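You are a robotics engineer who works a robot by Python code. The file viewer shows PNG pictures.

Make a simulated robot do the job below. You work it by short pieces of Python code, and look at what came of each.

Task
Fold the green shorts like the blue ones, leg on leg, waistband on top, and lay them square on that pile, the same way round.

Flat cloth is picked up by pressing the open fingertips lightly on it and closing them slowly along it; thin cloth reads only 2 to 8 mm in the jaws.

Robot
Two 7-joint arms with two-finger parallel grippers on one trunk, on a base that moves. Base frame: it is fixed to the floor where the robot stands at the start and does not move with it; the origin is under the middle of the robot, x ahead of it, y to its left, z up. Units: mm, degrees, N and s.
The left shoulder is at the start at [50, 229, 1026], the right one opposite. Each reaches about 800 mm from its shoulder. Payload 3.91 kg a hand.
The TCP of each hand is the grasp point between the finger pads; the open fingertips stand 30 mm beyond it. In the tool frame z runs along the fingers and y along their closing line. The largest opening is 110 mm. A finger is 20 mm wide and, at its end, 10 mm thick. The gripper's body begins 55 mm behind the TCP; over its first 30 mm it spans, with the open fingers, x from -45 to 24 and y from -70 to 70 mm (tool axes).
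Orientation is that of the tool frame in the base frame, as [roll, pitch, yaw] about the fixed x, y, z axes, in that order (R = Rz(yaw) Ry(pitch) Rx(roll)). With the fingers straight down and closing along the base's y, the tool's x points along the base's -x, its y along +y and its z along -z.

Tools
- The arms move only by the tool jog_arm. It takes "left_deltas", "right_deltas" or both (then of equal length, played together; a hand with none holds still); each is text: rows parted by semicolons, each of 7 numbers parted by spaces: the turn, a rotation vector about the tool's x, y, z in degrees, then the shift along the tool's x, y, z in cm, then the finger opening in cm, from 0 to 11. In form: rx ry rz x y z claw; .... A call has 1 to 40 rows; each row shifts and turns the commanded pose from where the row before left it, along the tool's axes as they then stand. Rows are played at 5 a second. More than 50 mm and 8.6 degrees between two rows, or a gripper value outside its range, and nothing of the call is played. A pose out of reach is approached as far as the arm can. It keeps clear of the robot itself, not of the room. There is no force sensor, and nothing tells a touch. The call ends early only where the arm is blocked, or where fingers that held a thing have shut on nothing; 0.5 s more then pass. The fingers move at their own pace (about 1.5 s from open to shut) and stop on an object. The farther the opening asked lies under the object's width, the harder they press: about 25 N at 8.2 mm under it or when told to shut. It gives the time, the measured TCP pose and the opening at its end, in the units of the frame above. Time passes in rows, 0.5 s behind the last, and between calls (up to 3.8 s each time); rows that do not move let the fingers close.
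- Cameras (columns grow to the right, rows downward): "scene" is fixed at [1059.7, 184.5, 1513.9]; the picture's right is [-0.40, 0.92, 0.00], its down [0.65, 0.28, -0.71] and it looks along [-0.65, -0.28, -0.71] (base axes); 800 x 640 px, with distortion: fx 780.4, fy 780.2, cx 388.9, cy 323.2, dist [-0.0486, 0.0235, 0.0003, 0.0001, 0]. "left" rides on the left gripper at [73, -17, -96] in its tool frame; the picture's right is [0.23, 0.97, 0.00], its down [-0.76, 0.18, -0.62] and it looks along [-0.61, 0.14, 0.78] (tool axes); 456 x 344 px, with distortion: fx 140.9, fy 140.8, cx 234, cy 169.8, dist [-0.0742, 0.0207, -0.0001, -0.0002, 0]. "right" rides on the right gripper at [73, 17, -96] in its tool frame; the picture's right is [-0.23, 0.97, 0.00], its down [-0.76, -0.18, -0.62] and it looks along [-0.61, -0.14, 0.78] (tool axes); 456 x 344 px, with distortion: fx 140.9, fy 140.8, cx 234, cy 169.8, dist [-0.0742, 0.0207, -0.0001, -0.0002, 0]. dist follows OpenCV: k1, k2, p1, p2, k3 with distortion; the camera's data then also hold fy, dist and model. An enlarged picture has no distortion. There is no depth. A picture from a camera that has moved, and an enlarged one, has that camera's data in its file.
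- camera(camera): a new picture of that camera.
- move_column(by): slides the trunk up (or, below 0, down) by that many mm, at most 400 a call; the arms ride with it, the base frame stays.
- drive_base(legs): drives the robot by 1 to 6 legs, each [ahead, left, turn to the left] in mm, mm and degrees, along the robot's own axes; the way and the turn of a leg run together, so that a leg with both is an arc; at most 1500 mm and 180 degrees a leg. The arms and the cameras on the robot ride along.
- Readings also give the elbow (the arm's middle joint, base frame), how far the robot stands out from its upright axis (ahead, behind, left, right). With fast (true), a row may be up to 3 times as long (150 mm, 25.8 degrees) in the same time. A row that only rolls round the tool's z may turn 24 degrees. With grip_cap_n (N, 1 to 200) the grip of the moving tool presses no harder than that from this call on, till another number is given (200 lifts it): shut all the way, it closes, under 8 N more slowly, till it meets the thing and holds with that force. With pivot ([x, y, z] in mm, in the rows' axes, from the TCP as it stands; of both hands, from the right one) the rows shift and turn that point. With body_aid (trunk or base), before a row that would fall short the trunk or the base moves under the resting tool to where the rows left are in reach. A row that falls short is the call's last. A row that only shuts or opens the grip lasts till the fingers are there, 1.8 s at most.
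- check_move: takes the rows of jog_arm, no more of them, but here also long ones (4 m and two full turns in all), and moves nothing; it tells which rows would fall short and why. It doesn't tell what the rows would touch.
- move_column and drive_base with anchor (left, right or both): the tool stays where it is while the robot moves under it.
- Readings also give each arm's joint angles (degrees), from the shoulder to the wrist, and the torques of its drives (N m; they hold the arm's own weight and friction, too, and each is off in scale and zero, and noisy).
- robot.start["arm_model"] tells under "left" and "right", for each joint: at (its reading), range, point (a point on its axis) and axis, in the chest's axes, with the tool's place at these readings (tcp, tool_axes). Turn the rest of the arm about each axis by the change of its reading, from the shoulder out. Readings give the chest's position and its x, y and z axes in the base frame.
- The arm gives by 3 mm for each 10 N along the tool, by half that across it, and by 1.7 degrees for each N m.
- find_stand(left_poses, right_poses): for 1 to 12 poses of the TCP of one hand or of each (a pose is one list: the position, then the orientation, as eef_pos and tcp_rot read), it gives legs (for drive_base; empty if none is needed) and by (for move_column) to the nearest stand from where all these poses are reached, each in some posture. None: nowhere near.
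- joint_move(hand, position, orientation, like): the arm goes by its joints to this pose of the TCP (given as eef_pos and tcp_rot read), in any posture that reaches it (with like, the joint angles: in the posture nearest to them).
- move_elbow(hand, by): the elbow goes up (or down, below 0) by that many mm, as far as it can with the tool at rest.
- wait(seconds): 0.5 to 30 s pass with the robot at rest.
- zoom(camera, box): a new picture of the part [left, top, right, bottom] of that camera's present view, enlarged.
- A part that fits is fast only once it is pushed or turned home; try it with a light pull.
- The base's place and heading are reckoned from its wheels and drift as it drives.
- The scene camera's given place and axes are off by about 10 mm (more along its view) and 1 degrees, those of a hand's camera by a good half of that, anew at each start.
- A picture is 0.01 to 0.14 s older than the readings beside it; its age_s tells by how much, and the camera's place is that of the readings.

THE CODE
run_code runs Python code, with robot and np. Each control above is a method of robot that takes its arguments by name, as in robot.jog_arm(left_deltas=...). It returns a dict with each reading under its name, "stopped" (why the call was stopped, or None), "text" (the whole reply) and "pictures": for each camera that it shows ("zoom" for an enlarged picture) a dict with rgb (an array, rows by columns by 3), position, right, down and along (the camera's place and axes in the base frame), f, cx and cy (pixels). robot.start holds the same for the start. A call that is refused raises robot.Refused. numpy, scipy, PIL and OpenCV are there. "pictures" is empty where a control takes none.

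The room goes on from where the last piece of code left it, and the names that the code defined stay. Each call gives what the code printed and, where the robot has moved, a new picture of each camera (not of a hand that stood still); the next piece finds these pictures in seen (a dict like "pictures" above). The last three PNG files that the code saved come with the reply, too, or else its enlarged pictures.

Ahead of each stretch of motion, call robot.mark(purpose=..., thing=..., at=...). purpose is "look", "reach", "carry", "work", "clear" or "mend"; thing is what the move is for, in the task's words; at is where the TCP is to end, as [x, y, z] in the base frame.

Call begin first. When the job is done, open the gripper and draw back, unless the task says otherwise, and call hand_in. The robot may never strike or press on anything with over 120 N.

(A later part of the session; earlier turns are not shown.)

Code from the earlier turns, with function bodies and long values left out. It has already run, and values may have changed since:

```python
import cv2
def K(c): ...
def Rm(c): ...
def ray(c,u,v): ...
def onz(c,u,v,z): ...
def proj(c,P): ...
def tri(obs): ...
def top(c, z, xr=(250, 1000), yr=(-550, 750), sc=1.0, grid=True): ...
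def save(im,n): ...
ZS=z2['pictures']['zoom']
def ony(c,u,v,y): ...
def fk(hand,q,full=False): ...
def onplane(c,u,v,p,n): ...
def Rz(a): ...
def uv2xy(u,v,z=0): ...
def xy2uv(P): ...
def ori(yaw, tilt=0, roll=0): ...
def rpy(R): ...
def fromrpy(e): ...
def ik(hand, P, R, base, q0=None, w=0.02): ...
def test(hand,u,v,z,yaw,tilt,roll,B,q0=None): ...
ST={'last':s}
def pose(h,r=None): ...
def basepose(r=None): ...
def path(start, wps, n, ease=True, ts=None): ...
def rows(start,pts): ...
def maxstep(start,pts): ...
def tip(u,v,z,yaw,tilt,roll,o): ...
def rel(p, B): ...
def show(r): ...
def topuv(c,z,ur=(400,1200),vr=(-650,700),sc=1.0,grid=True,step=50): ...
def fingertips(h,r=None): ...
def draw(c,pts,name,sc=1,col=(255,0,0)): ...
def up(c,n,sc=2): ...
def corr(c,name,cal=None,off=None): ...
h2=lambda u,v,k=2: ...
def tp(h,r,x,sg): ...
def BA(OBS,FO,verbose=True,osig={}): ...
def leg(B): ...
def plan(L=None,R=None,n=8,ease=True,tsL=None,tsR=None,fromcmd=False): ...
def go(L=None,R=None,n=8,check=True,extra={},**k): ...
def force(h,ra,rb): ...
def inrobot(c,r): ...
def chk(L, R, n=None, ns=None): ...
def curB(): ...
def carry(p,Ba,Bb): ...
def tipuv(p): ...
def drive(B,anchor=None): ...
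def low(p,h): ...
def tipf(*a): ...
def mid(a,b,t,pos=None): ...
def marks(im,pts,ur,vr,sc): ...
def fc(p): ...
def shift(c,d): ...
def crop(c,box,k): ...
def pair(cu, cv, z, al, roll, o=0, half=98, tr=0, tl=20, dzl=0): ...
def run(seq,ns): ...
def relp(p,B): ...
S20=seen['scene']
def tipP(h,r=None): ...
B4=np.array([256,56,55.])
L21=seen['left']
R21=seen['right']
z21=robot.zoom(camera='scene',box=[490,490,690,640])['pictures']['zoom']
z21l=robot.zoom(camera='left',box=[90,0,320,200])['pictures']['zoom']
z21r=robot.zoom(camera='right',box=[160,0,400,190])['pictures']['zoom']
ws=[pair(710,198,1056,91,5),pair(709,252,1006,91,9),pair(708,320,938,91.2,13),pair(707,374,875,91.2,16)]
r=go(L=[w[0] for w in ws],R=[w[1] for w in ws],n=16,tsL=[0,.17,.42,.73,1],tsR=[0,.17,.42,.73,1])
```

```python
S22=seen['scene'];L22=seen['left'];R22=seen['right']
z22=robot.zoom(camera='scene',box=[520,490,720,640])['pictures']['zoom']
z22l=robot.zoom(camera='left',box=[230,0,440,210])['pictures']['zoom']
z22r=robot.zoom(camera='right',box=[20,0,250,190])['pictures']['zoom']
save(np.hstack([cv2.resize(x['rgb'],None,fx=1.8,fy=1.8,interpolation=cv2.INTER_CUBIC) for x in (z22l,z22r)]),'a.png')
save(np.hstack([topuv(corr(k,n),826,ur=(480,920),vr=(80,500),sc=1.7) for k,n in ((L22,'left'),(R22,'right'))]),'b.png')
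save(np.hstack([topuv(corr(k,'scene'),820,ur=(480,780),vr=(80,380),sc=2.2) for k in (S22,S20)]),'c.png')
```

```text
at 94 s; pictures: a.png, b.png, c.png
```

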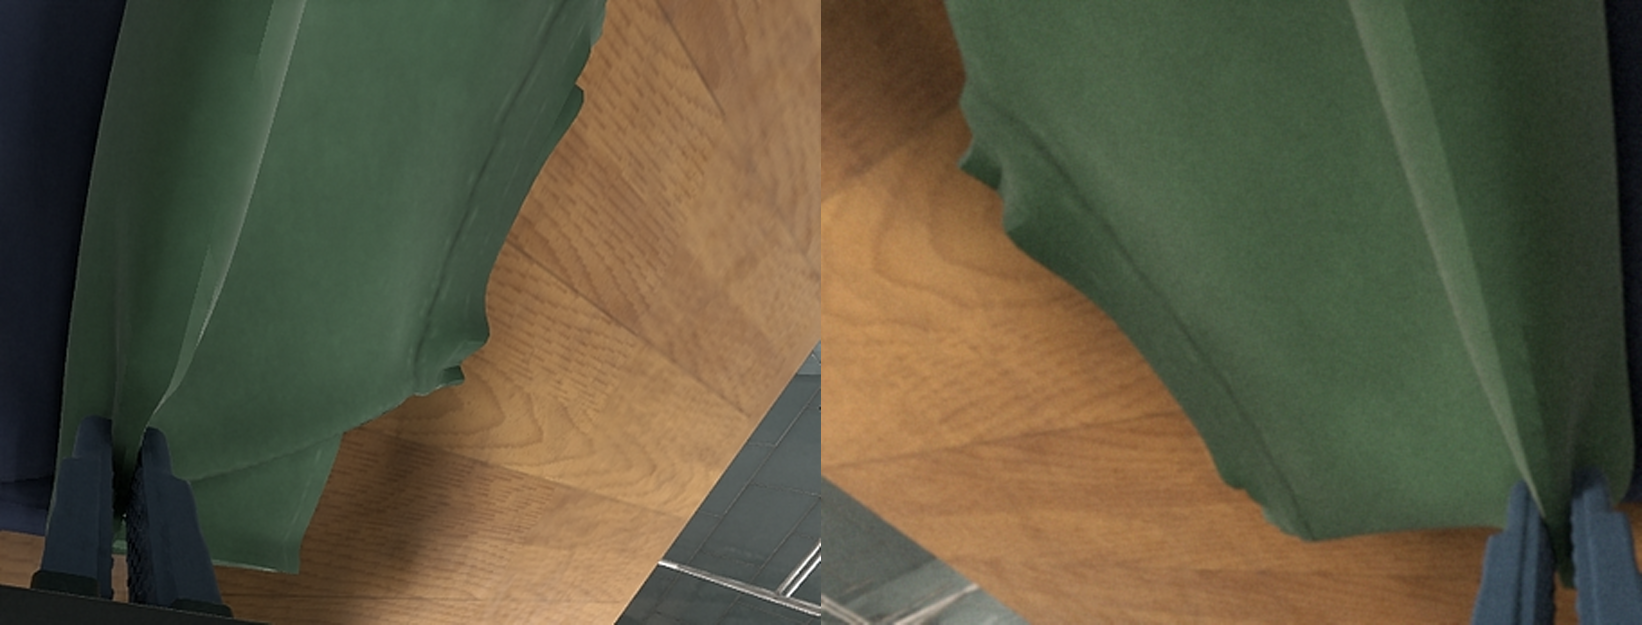

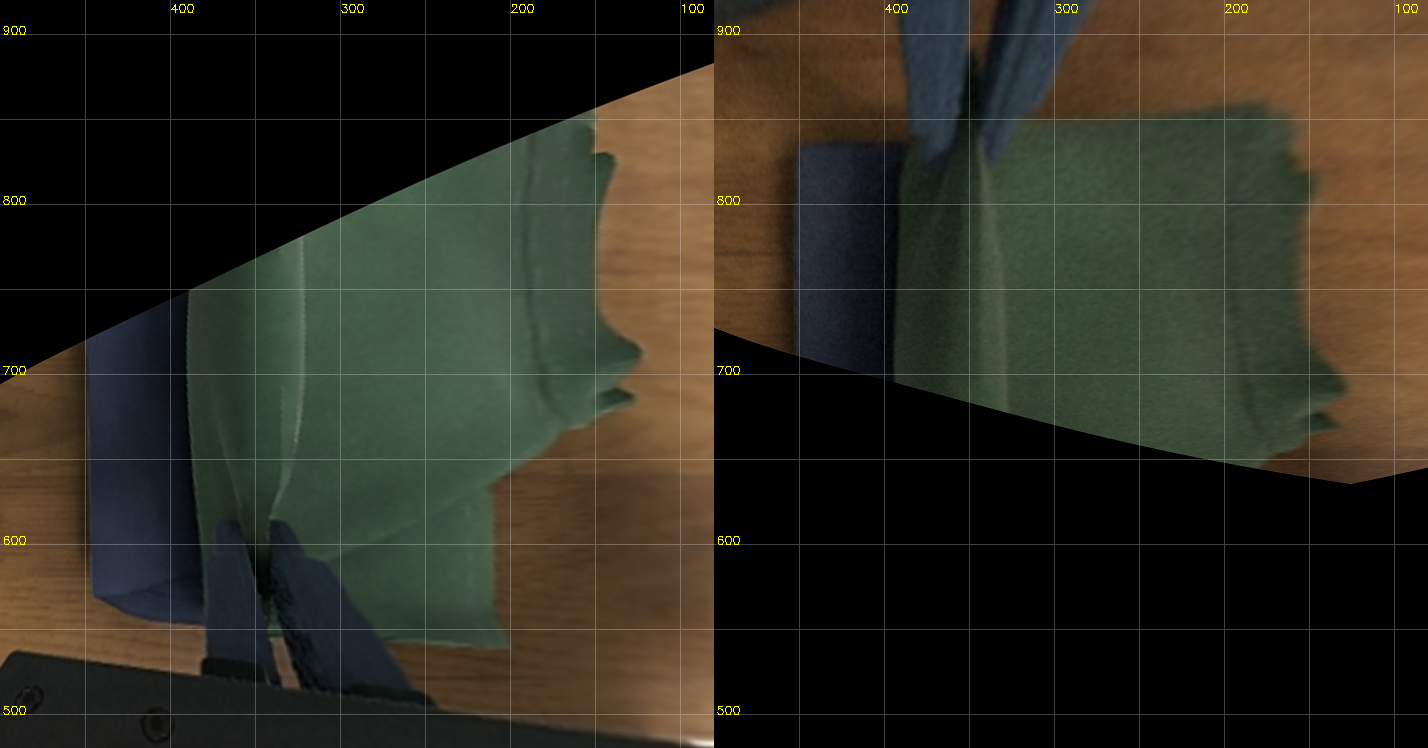

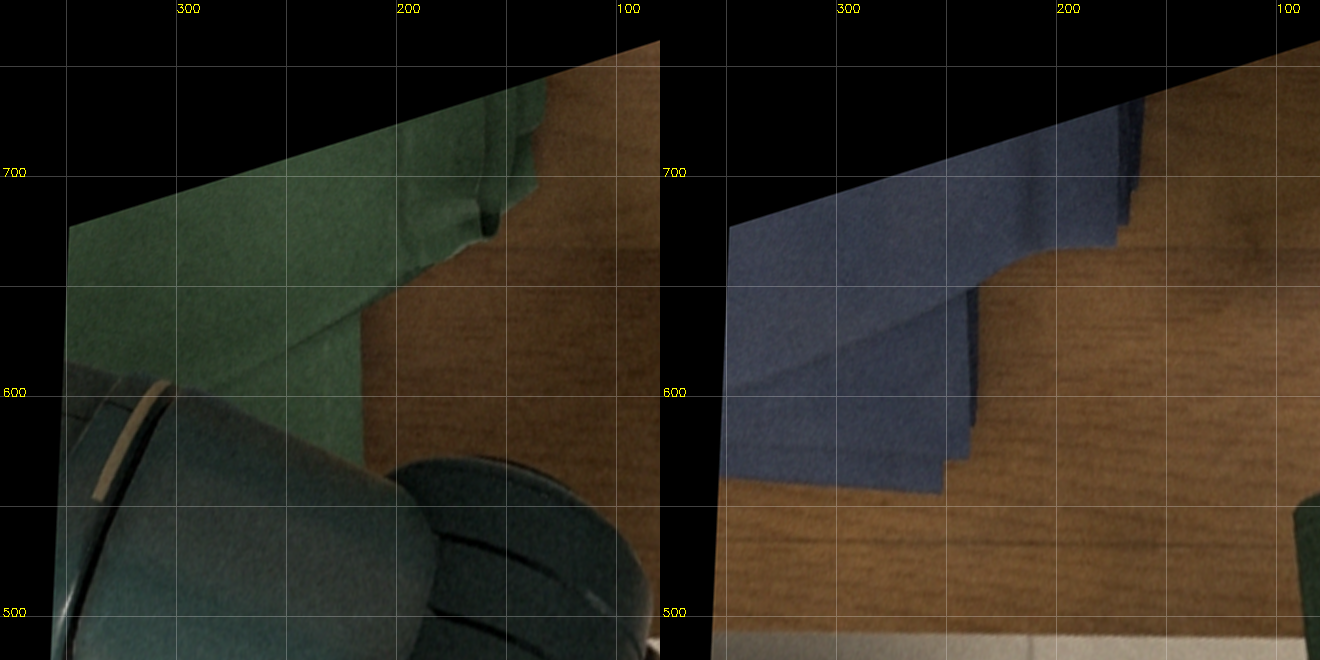

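```python
ws=[pair(706.5,398,856,91.2,17,dzl=2),pair(706,410,843,91.2,17,dzl=3)]
r=go(L=[w[0] for w in ws],R=[w[1] for w in ws],n=5,fromcmd=True,tsL=[0,.6,1],tsR=[0,.6,1])
if r:
    r23=ST['last']
    S23=robot.camera(camera='scene')['pictures']['scene'];L23=robot.camera(camera='left')['pictures']['left'];R23=robot.camera(camera='right')['pictures']['right']
    save(np.hstack([topuv(corr(k,n),830,ur=(480,920),vr=(80,500),sc=1.7) for k,n in ((L23,'left'),(R23,'right'))]),'b.png')
    save(np.hstack([topuv(corr(k,'scene'),822,ur=(480,780),vr=(80,380),sc=2.2) for k in (S23,S20)]),'c.png')
```

```text
t 95.8 stopped None base [256.6, 79.1, 59.8] chest [255.1, 78.3, 1026.8] out [700.0, 300.0, 350.0, 310.0]
left tip uv [608.1 407.  848.7] rot [161.9, -19.3, 12.4] open 7.6 q [104.5, 12.5, -107.1, 81.2, -59.6, 56.0, 9.2] tq [14.02, 2.28, 4.24, -2.19, -0.47, 0.2, -0.13] el [ 238.  501. 1098.]
right tip uv [802.8 411.4 845.9] rot [-163.0, 0.1, -173.9] open 8.0 q [98.4, 5.5, -123.9, 20.8, -63.4, 102.3, -115.2] tq [10.13, -0.54, 0.69, -2.7, -0.01, -0.17, -0.1] el [ 667.  209. 1061.]
left err [ 0.  -1.   2.6]
right err [-1.2 -0.8  2.9]
at 96 s; pictures: scene, right, left, b.png, c.png
```

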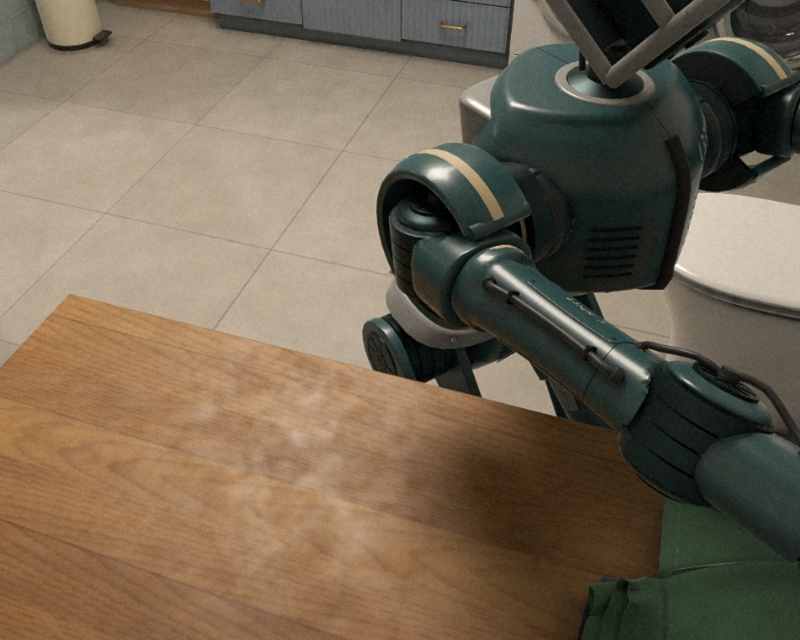

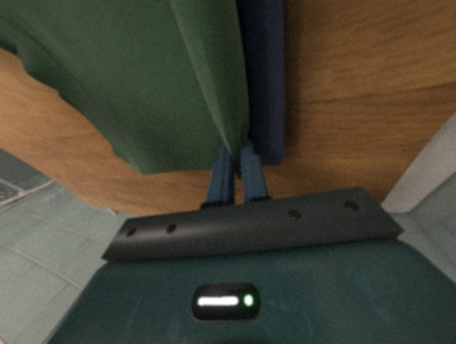

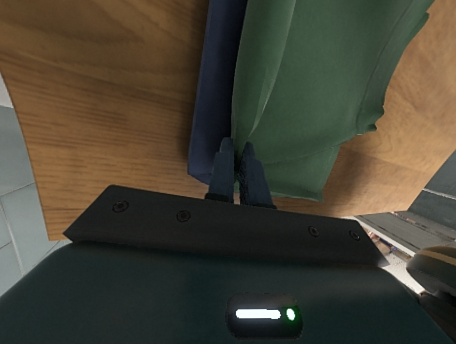

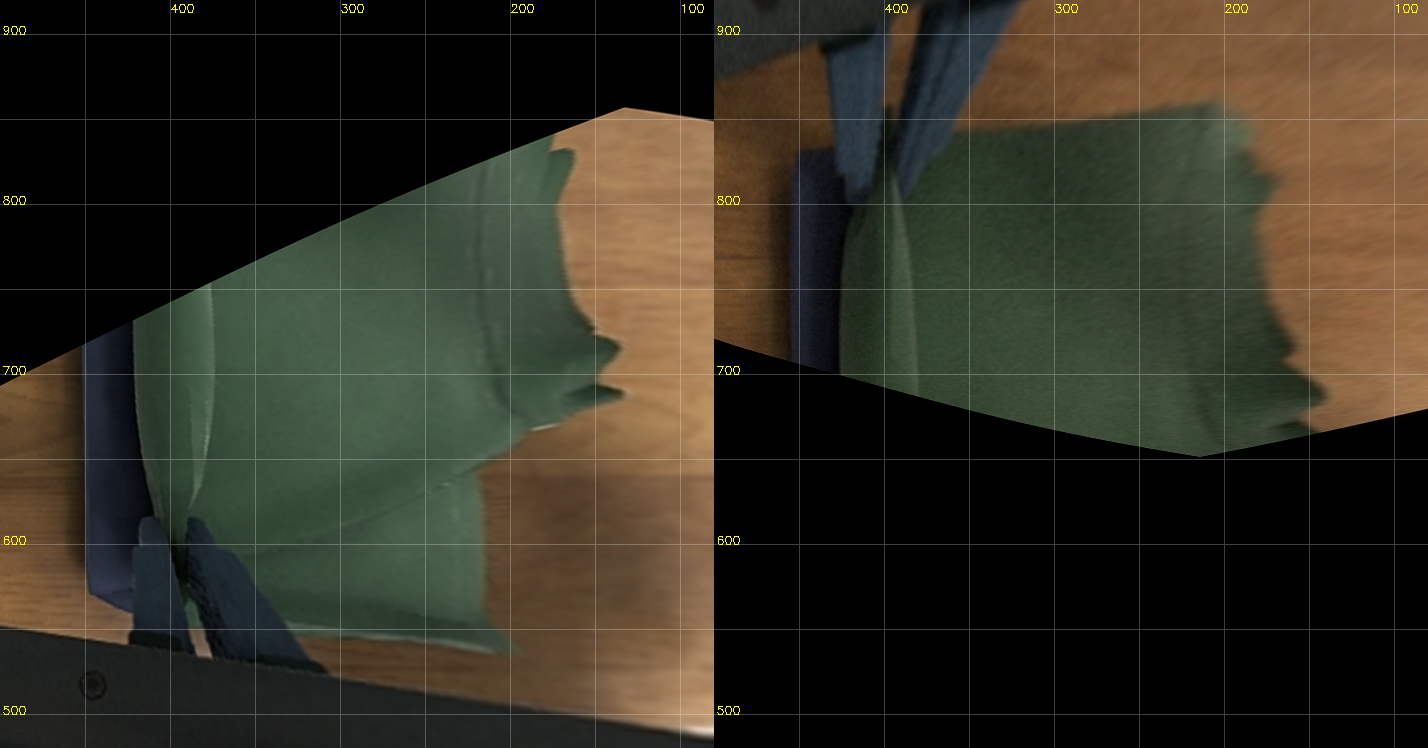

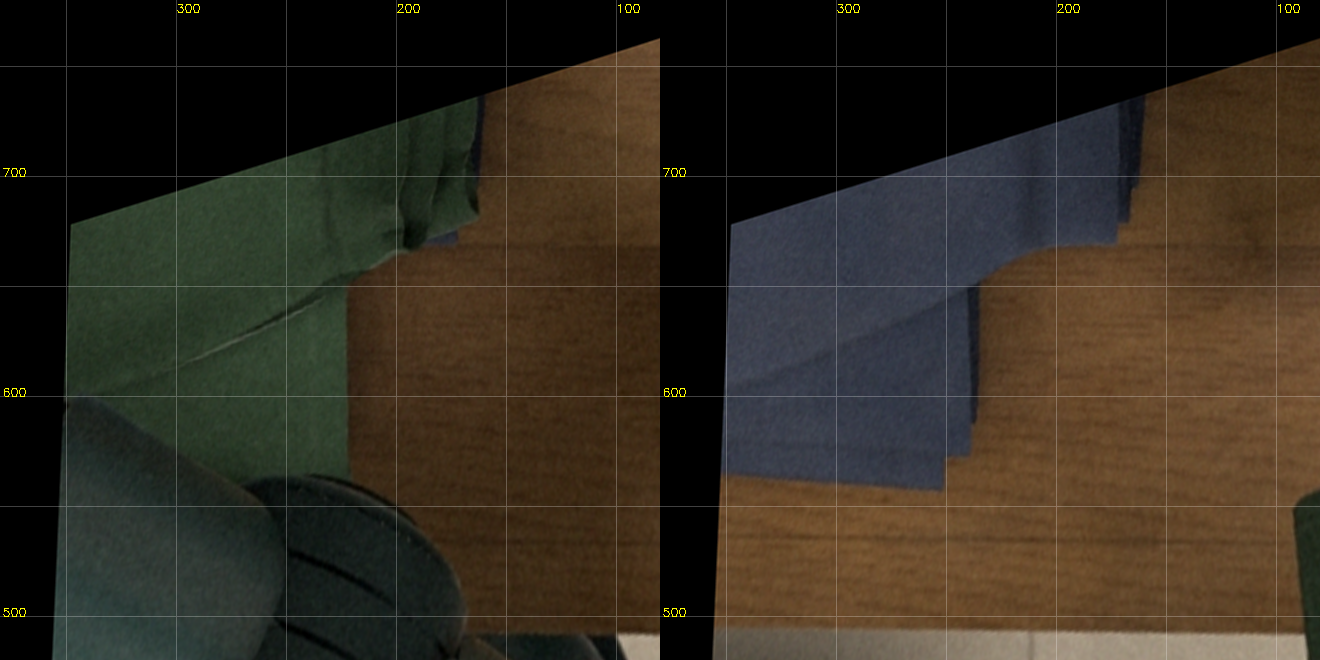

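```python
ws=[pair(706,416,847,91.2,15,0,dzl=3),pair(706,434,851,91.2,9,42,dzl=3)]
robot.mark(purpose='clear',thing='folded green shorts on the pile',at=ws[-1][1][0].round().tolist())
r=go(L=[w[0] for w in ws],R=[w[1] for w in ws],n=7,fromcmd=True,tsL=[0,2/7,1],tsR=[0,2/7,1],ease=False)
if r:
    r24=ST['last']
    zl_=robot.zoom(camera='left',box=[160,40,340,210])['pictures']['zoom']
    zr_=robot.zoom(camera='right',box=[140,40,320,200])['pictures']['zoom']
```

```text
t 98.4 stopped None base [256.6, 79.1, 59.8] chest [255.5, 79.0, 1026.6] out [700.0, 300.0, 340.0, 330.0]
left tip uv [607.3 431.  854.3] rot [170.4, -19.7, 9.5] open 42.2 q [108.1, 11.6, -109.7, 81.7, -64.4, 56.3, 10.8] tq [15.75, 0.08, 5.77, -2.47, 0.06, -0.4, -0.02] el [ 238.  495. 1116.]
right tip uv [803.4 435.7 850.7] rot [-171.2, 0.0, -173.9] open 42.6 q [100.8, 8.9, -121.2, 27.1, -62.2, 95.0, -112.2] tq [11.93, -0.34, 1.62, -2.94, 0.02, 0.27, -0.04] el [ 678.  196. 1074.]
left err [-0.6 -1.   0.3]
right err [-0.5 -0.5 -0.3]
at 98 s; pictures: scene, right, left, 198_zoom.png, 199_zoom.png
```

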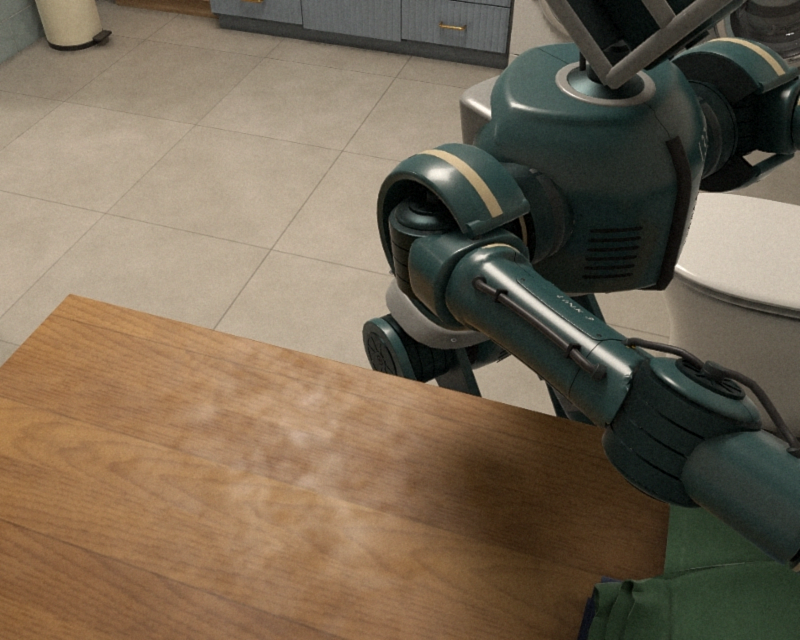

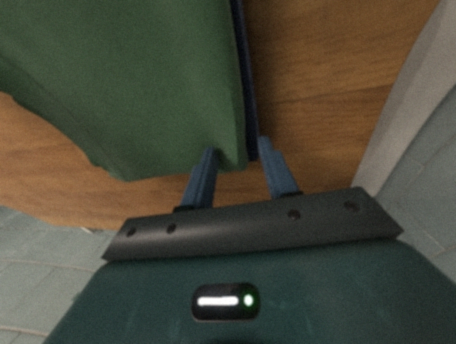

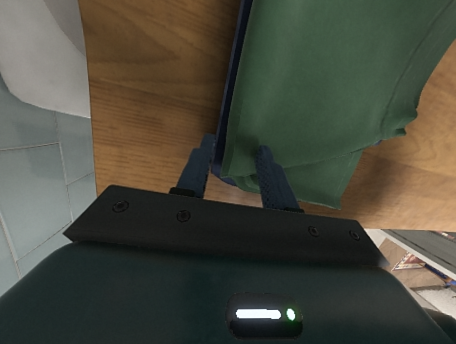

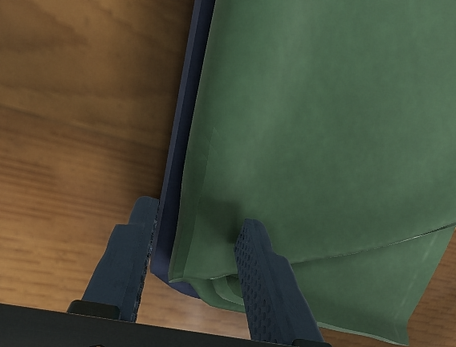

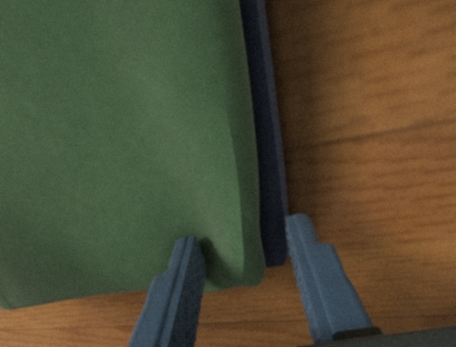

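```python
u_=pair(704,436,900,91.2,3,55,dzl=3)
eL=tipf(640,430,1030,0,32,0,90);eR=tipf(745,235,1030,170,0,0,90)
mL=mid(u_[0],eL,.5);mR=tipf(783,365,975,177,0,0,72)
robot.mark(purpose='clear',thing='folded green shorts on the pile',at=eR[0].round().tolist())
r=go(L=[u_[0],mL,eL],R=[u_[1],mR,eR],n=11,fromcmd=True,tsL=[0,.22,.6,1],tsR=[0,.22,.6,1])
if r:
    r25=ST['last']
    S25=robot.camera(camera='scene')['pictures']['scene'];L25=robot.camera(camera='left')['pictures']['left'];R25=robot.camera(camera='right')['pictures']['right']
    save(np.hstack([topuv(corr(k,n),838,ur=(480,920),vr=(80,500),sc=1.7) for k,n in ((L25,'left'),(R25,'right'))]),'b.png')
```

```text
t 101.2 stopped None base [256.6, 79.1, 59.8] chest [255.3, 79.0, 1026.5] out [570.0, 300.0, 330.0, 530.0]
left tip uv [ 639.5  429.  1029.7] rot [179.9, -31.9, 5.0] open 90.8 q [123.1, 10.2, -101.8, 77.1, -62.9, 61.2, 11.0] tq [14.57, 2.2, 5.25, -3.6, -0.28, -0.55, 0.07] el [ 225.  463. 1192.]
right tip uv [ 744.2  234.7 1029.9] rot [179.9, -0.3, 174.8] open 90.4 q [143.8, 50.7, -122.2, 95.2, -57.4, 99.4, -77.4] tq [6.18, -4.72, 4.21, -3.09, 0.02, 0.15, -0.1] el [ 741.  -60. 1189.]
left err [-0.4 -1.  -0.2]
right err [-0.6 -0.4 -0.1]
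at 101 s; pictures: scene, right, left, b.png
```

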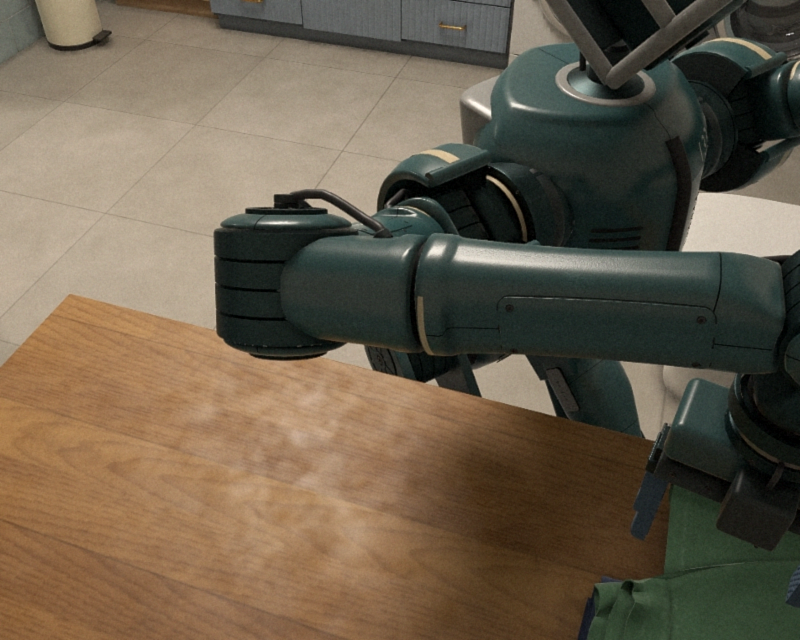

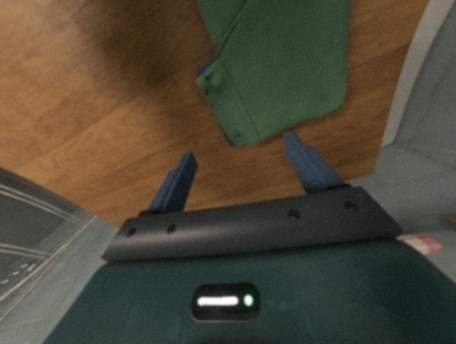

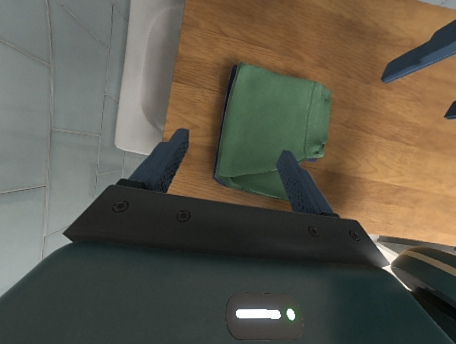

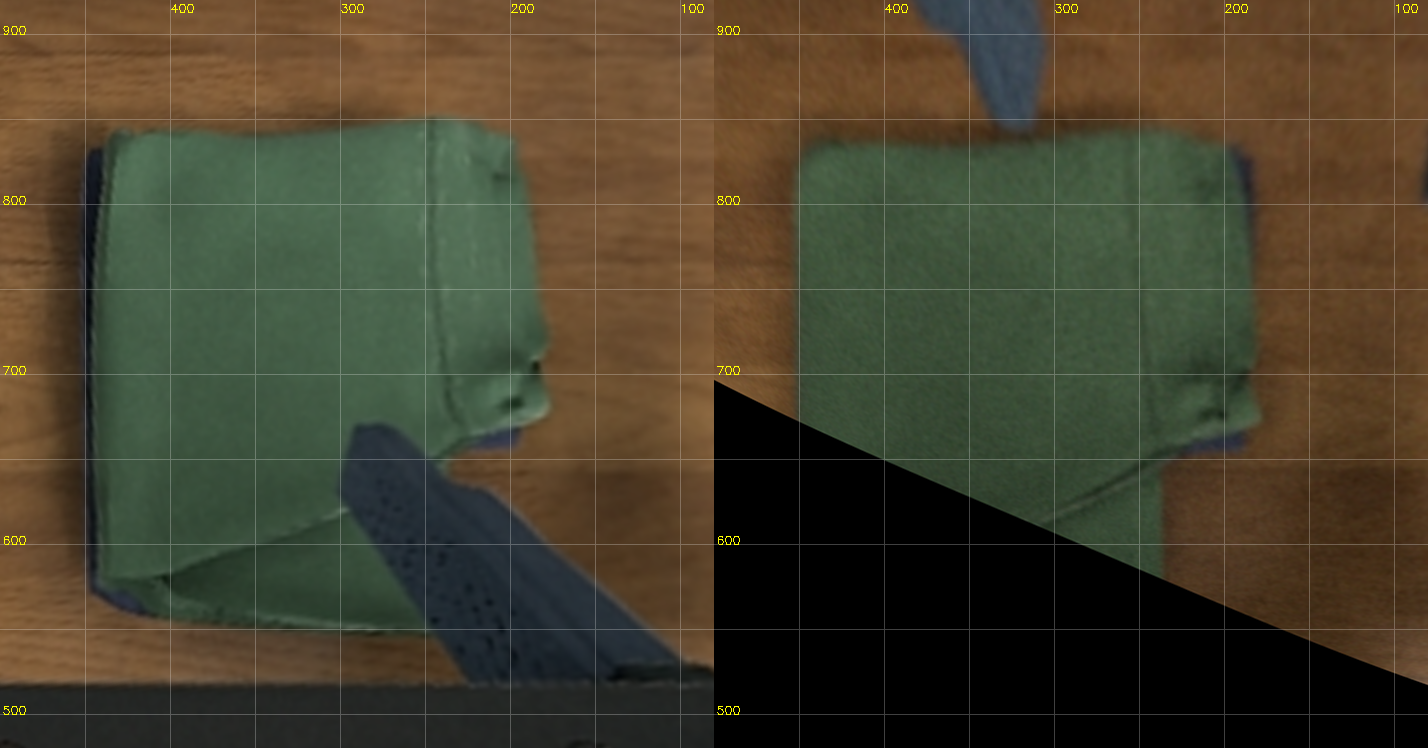

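```python
za_=robot.zoom(camera='left',box=[190,50,370,205])['pictures']['zoom']
zb_=robot.zoom(camera='right',box=[170,10,360,160])['pictures']['zoom']
zc_=robot.zoom(camera='scene',box=[560,520,720,640])['pictures']['zoom']
up(za_,'a.png',2.4);up(zb_,'b.png',2.2);up(zc_,'c.png',1)
```

```text
at 101 s; pictures: a.png, b.png, c.png
```

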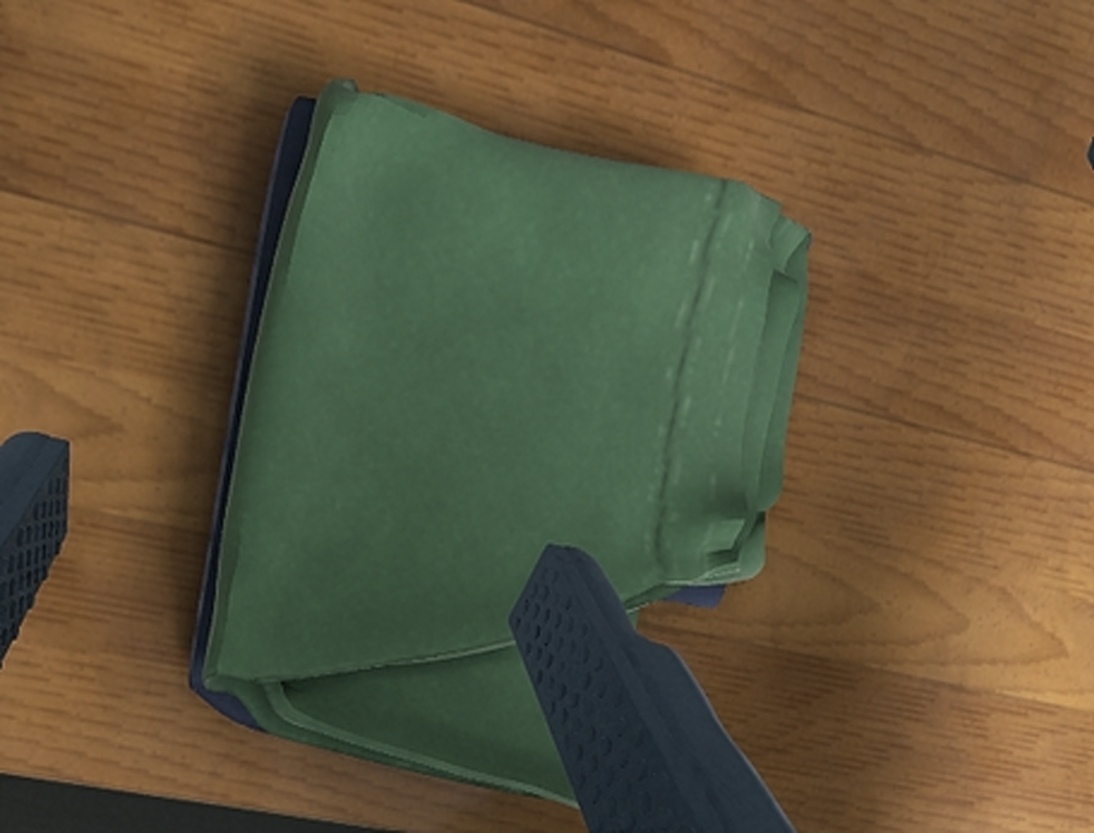

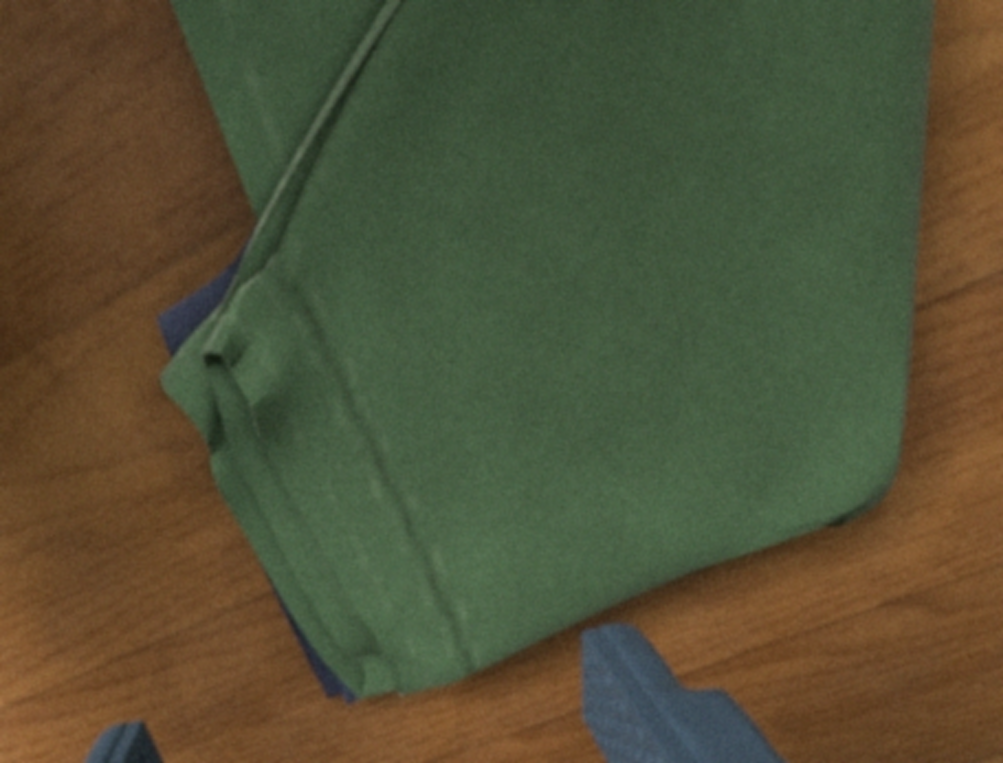

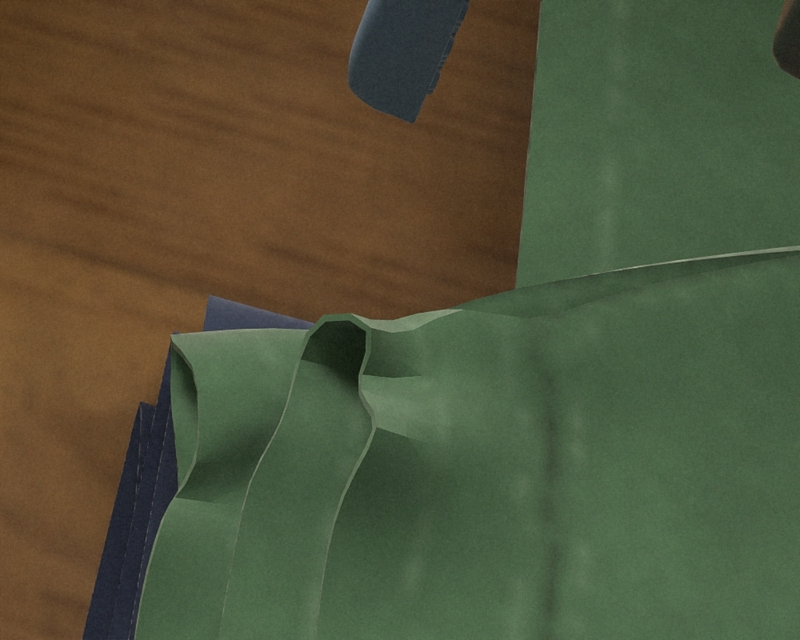

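```python
print('blue corner now',xy2uv(onz(corr(zc_,'scene'),208,296,816.4)).round(1),'at start',xy2uv(onz(corr(ZS,'scene'),190,426,816.4)).round(1))
ur=(480,920);vr=(80,500);sc=2
bl=topuv(corr(L21,'left'),824,ur,vr,sc,False).astype(int);gr_=topuv(corr(L25,'left'),838,ur,vr,sc,False)
mb=((bl[...,2]>bl[...,1]+5)&(bl[...,2]>bl[...,0]+8)).astype(np.uint8)
mb=cv2.morphologyEx(mb,cv2.MORPH_OPEN,np.ones((5,5),np.uint8));mb[int((920-538)*sc):]=0;mb[:,int((500-175)*sc):]=0
cs,_=cv2.findContours(mb,cv2.RETR_EXTERNAL,cv2.CHAIN_APPROX_NONE)
cv2.drawContours(gr_,[max(cs,key=cv2.contourArea)],-1,(255,60,60),1);save(gr_,'a.png')
```

```text
blue corner now [666.2 173.4 816.4] at start [666.6 173.6 816.4]
at 101 s; pictures: a.png
```

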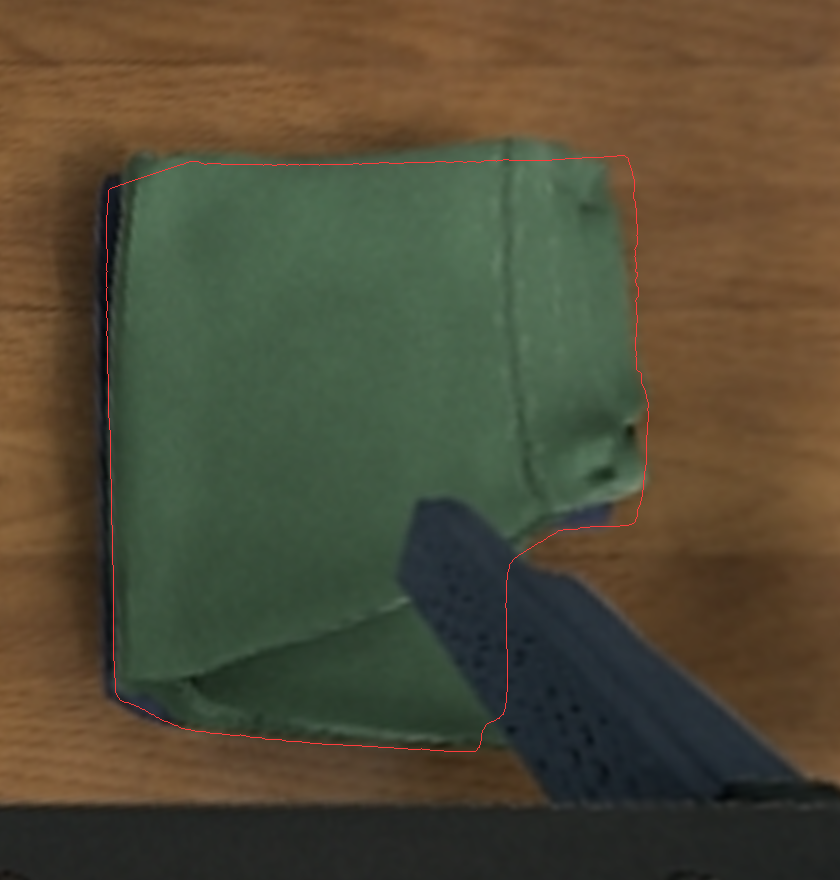

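Request:
hand_in()

```text
Handed in.
```

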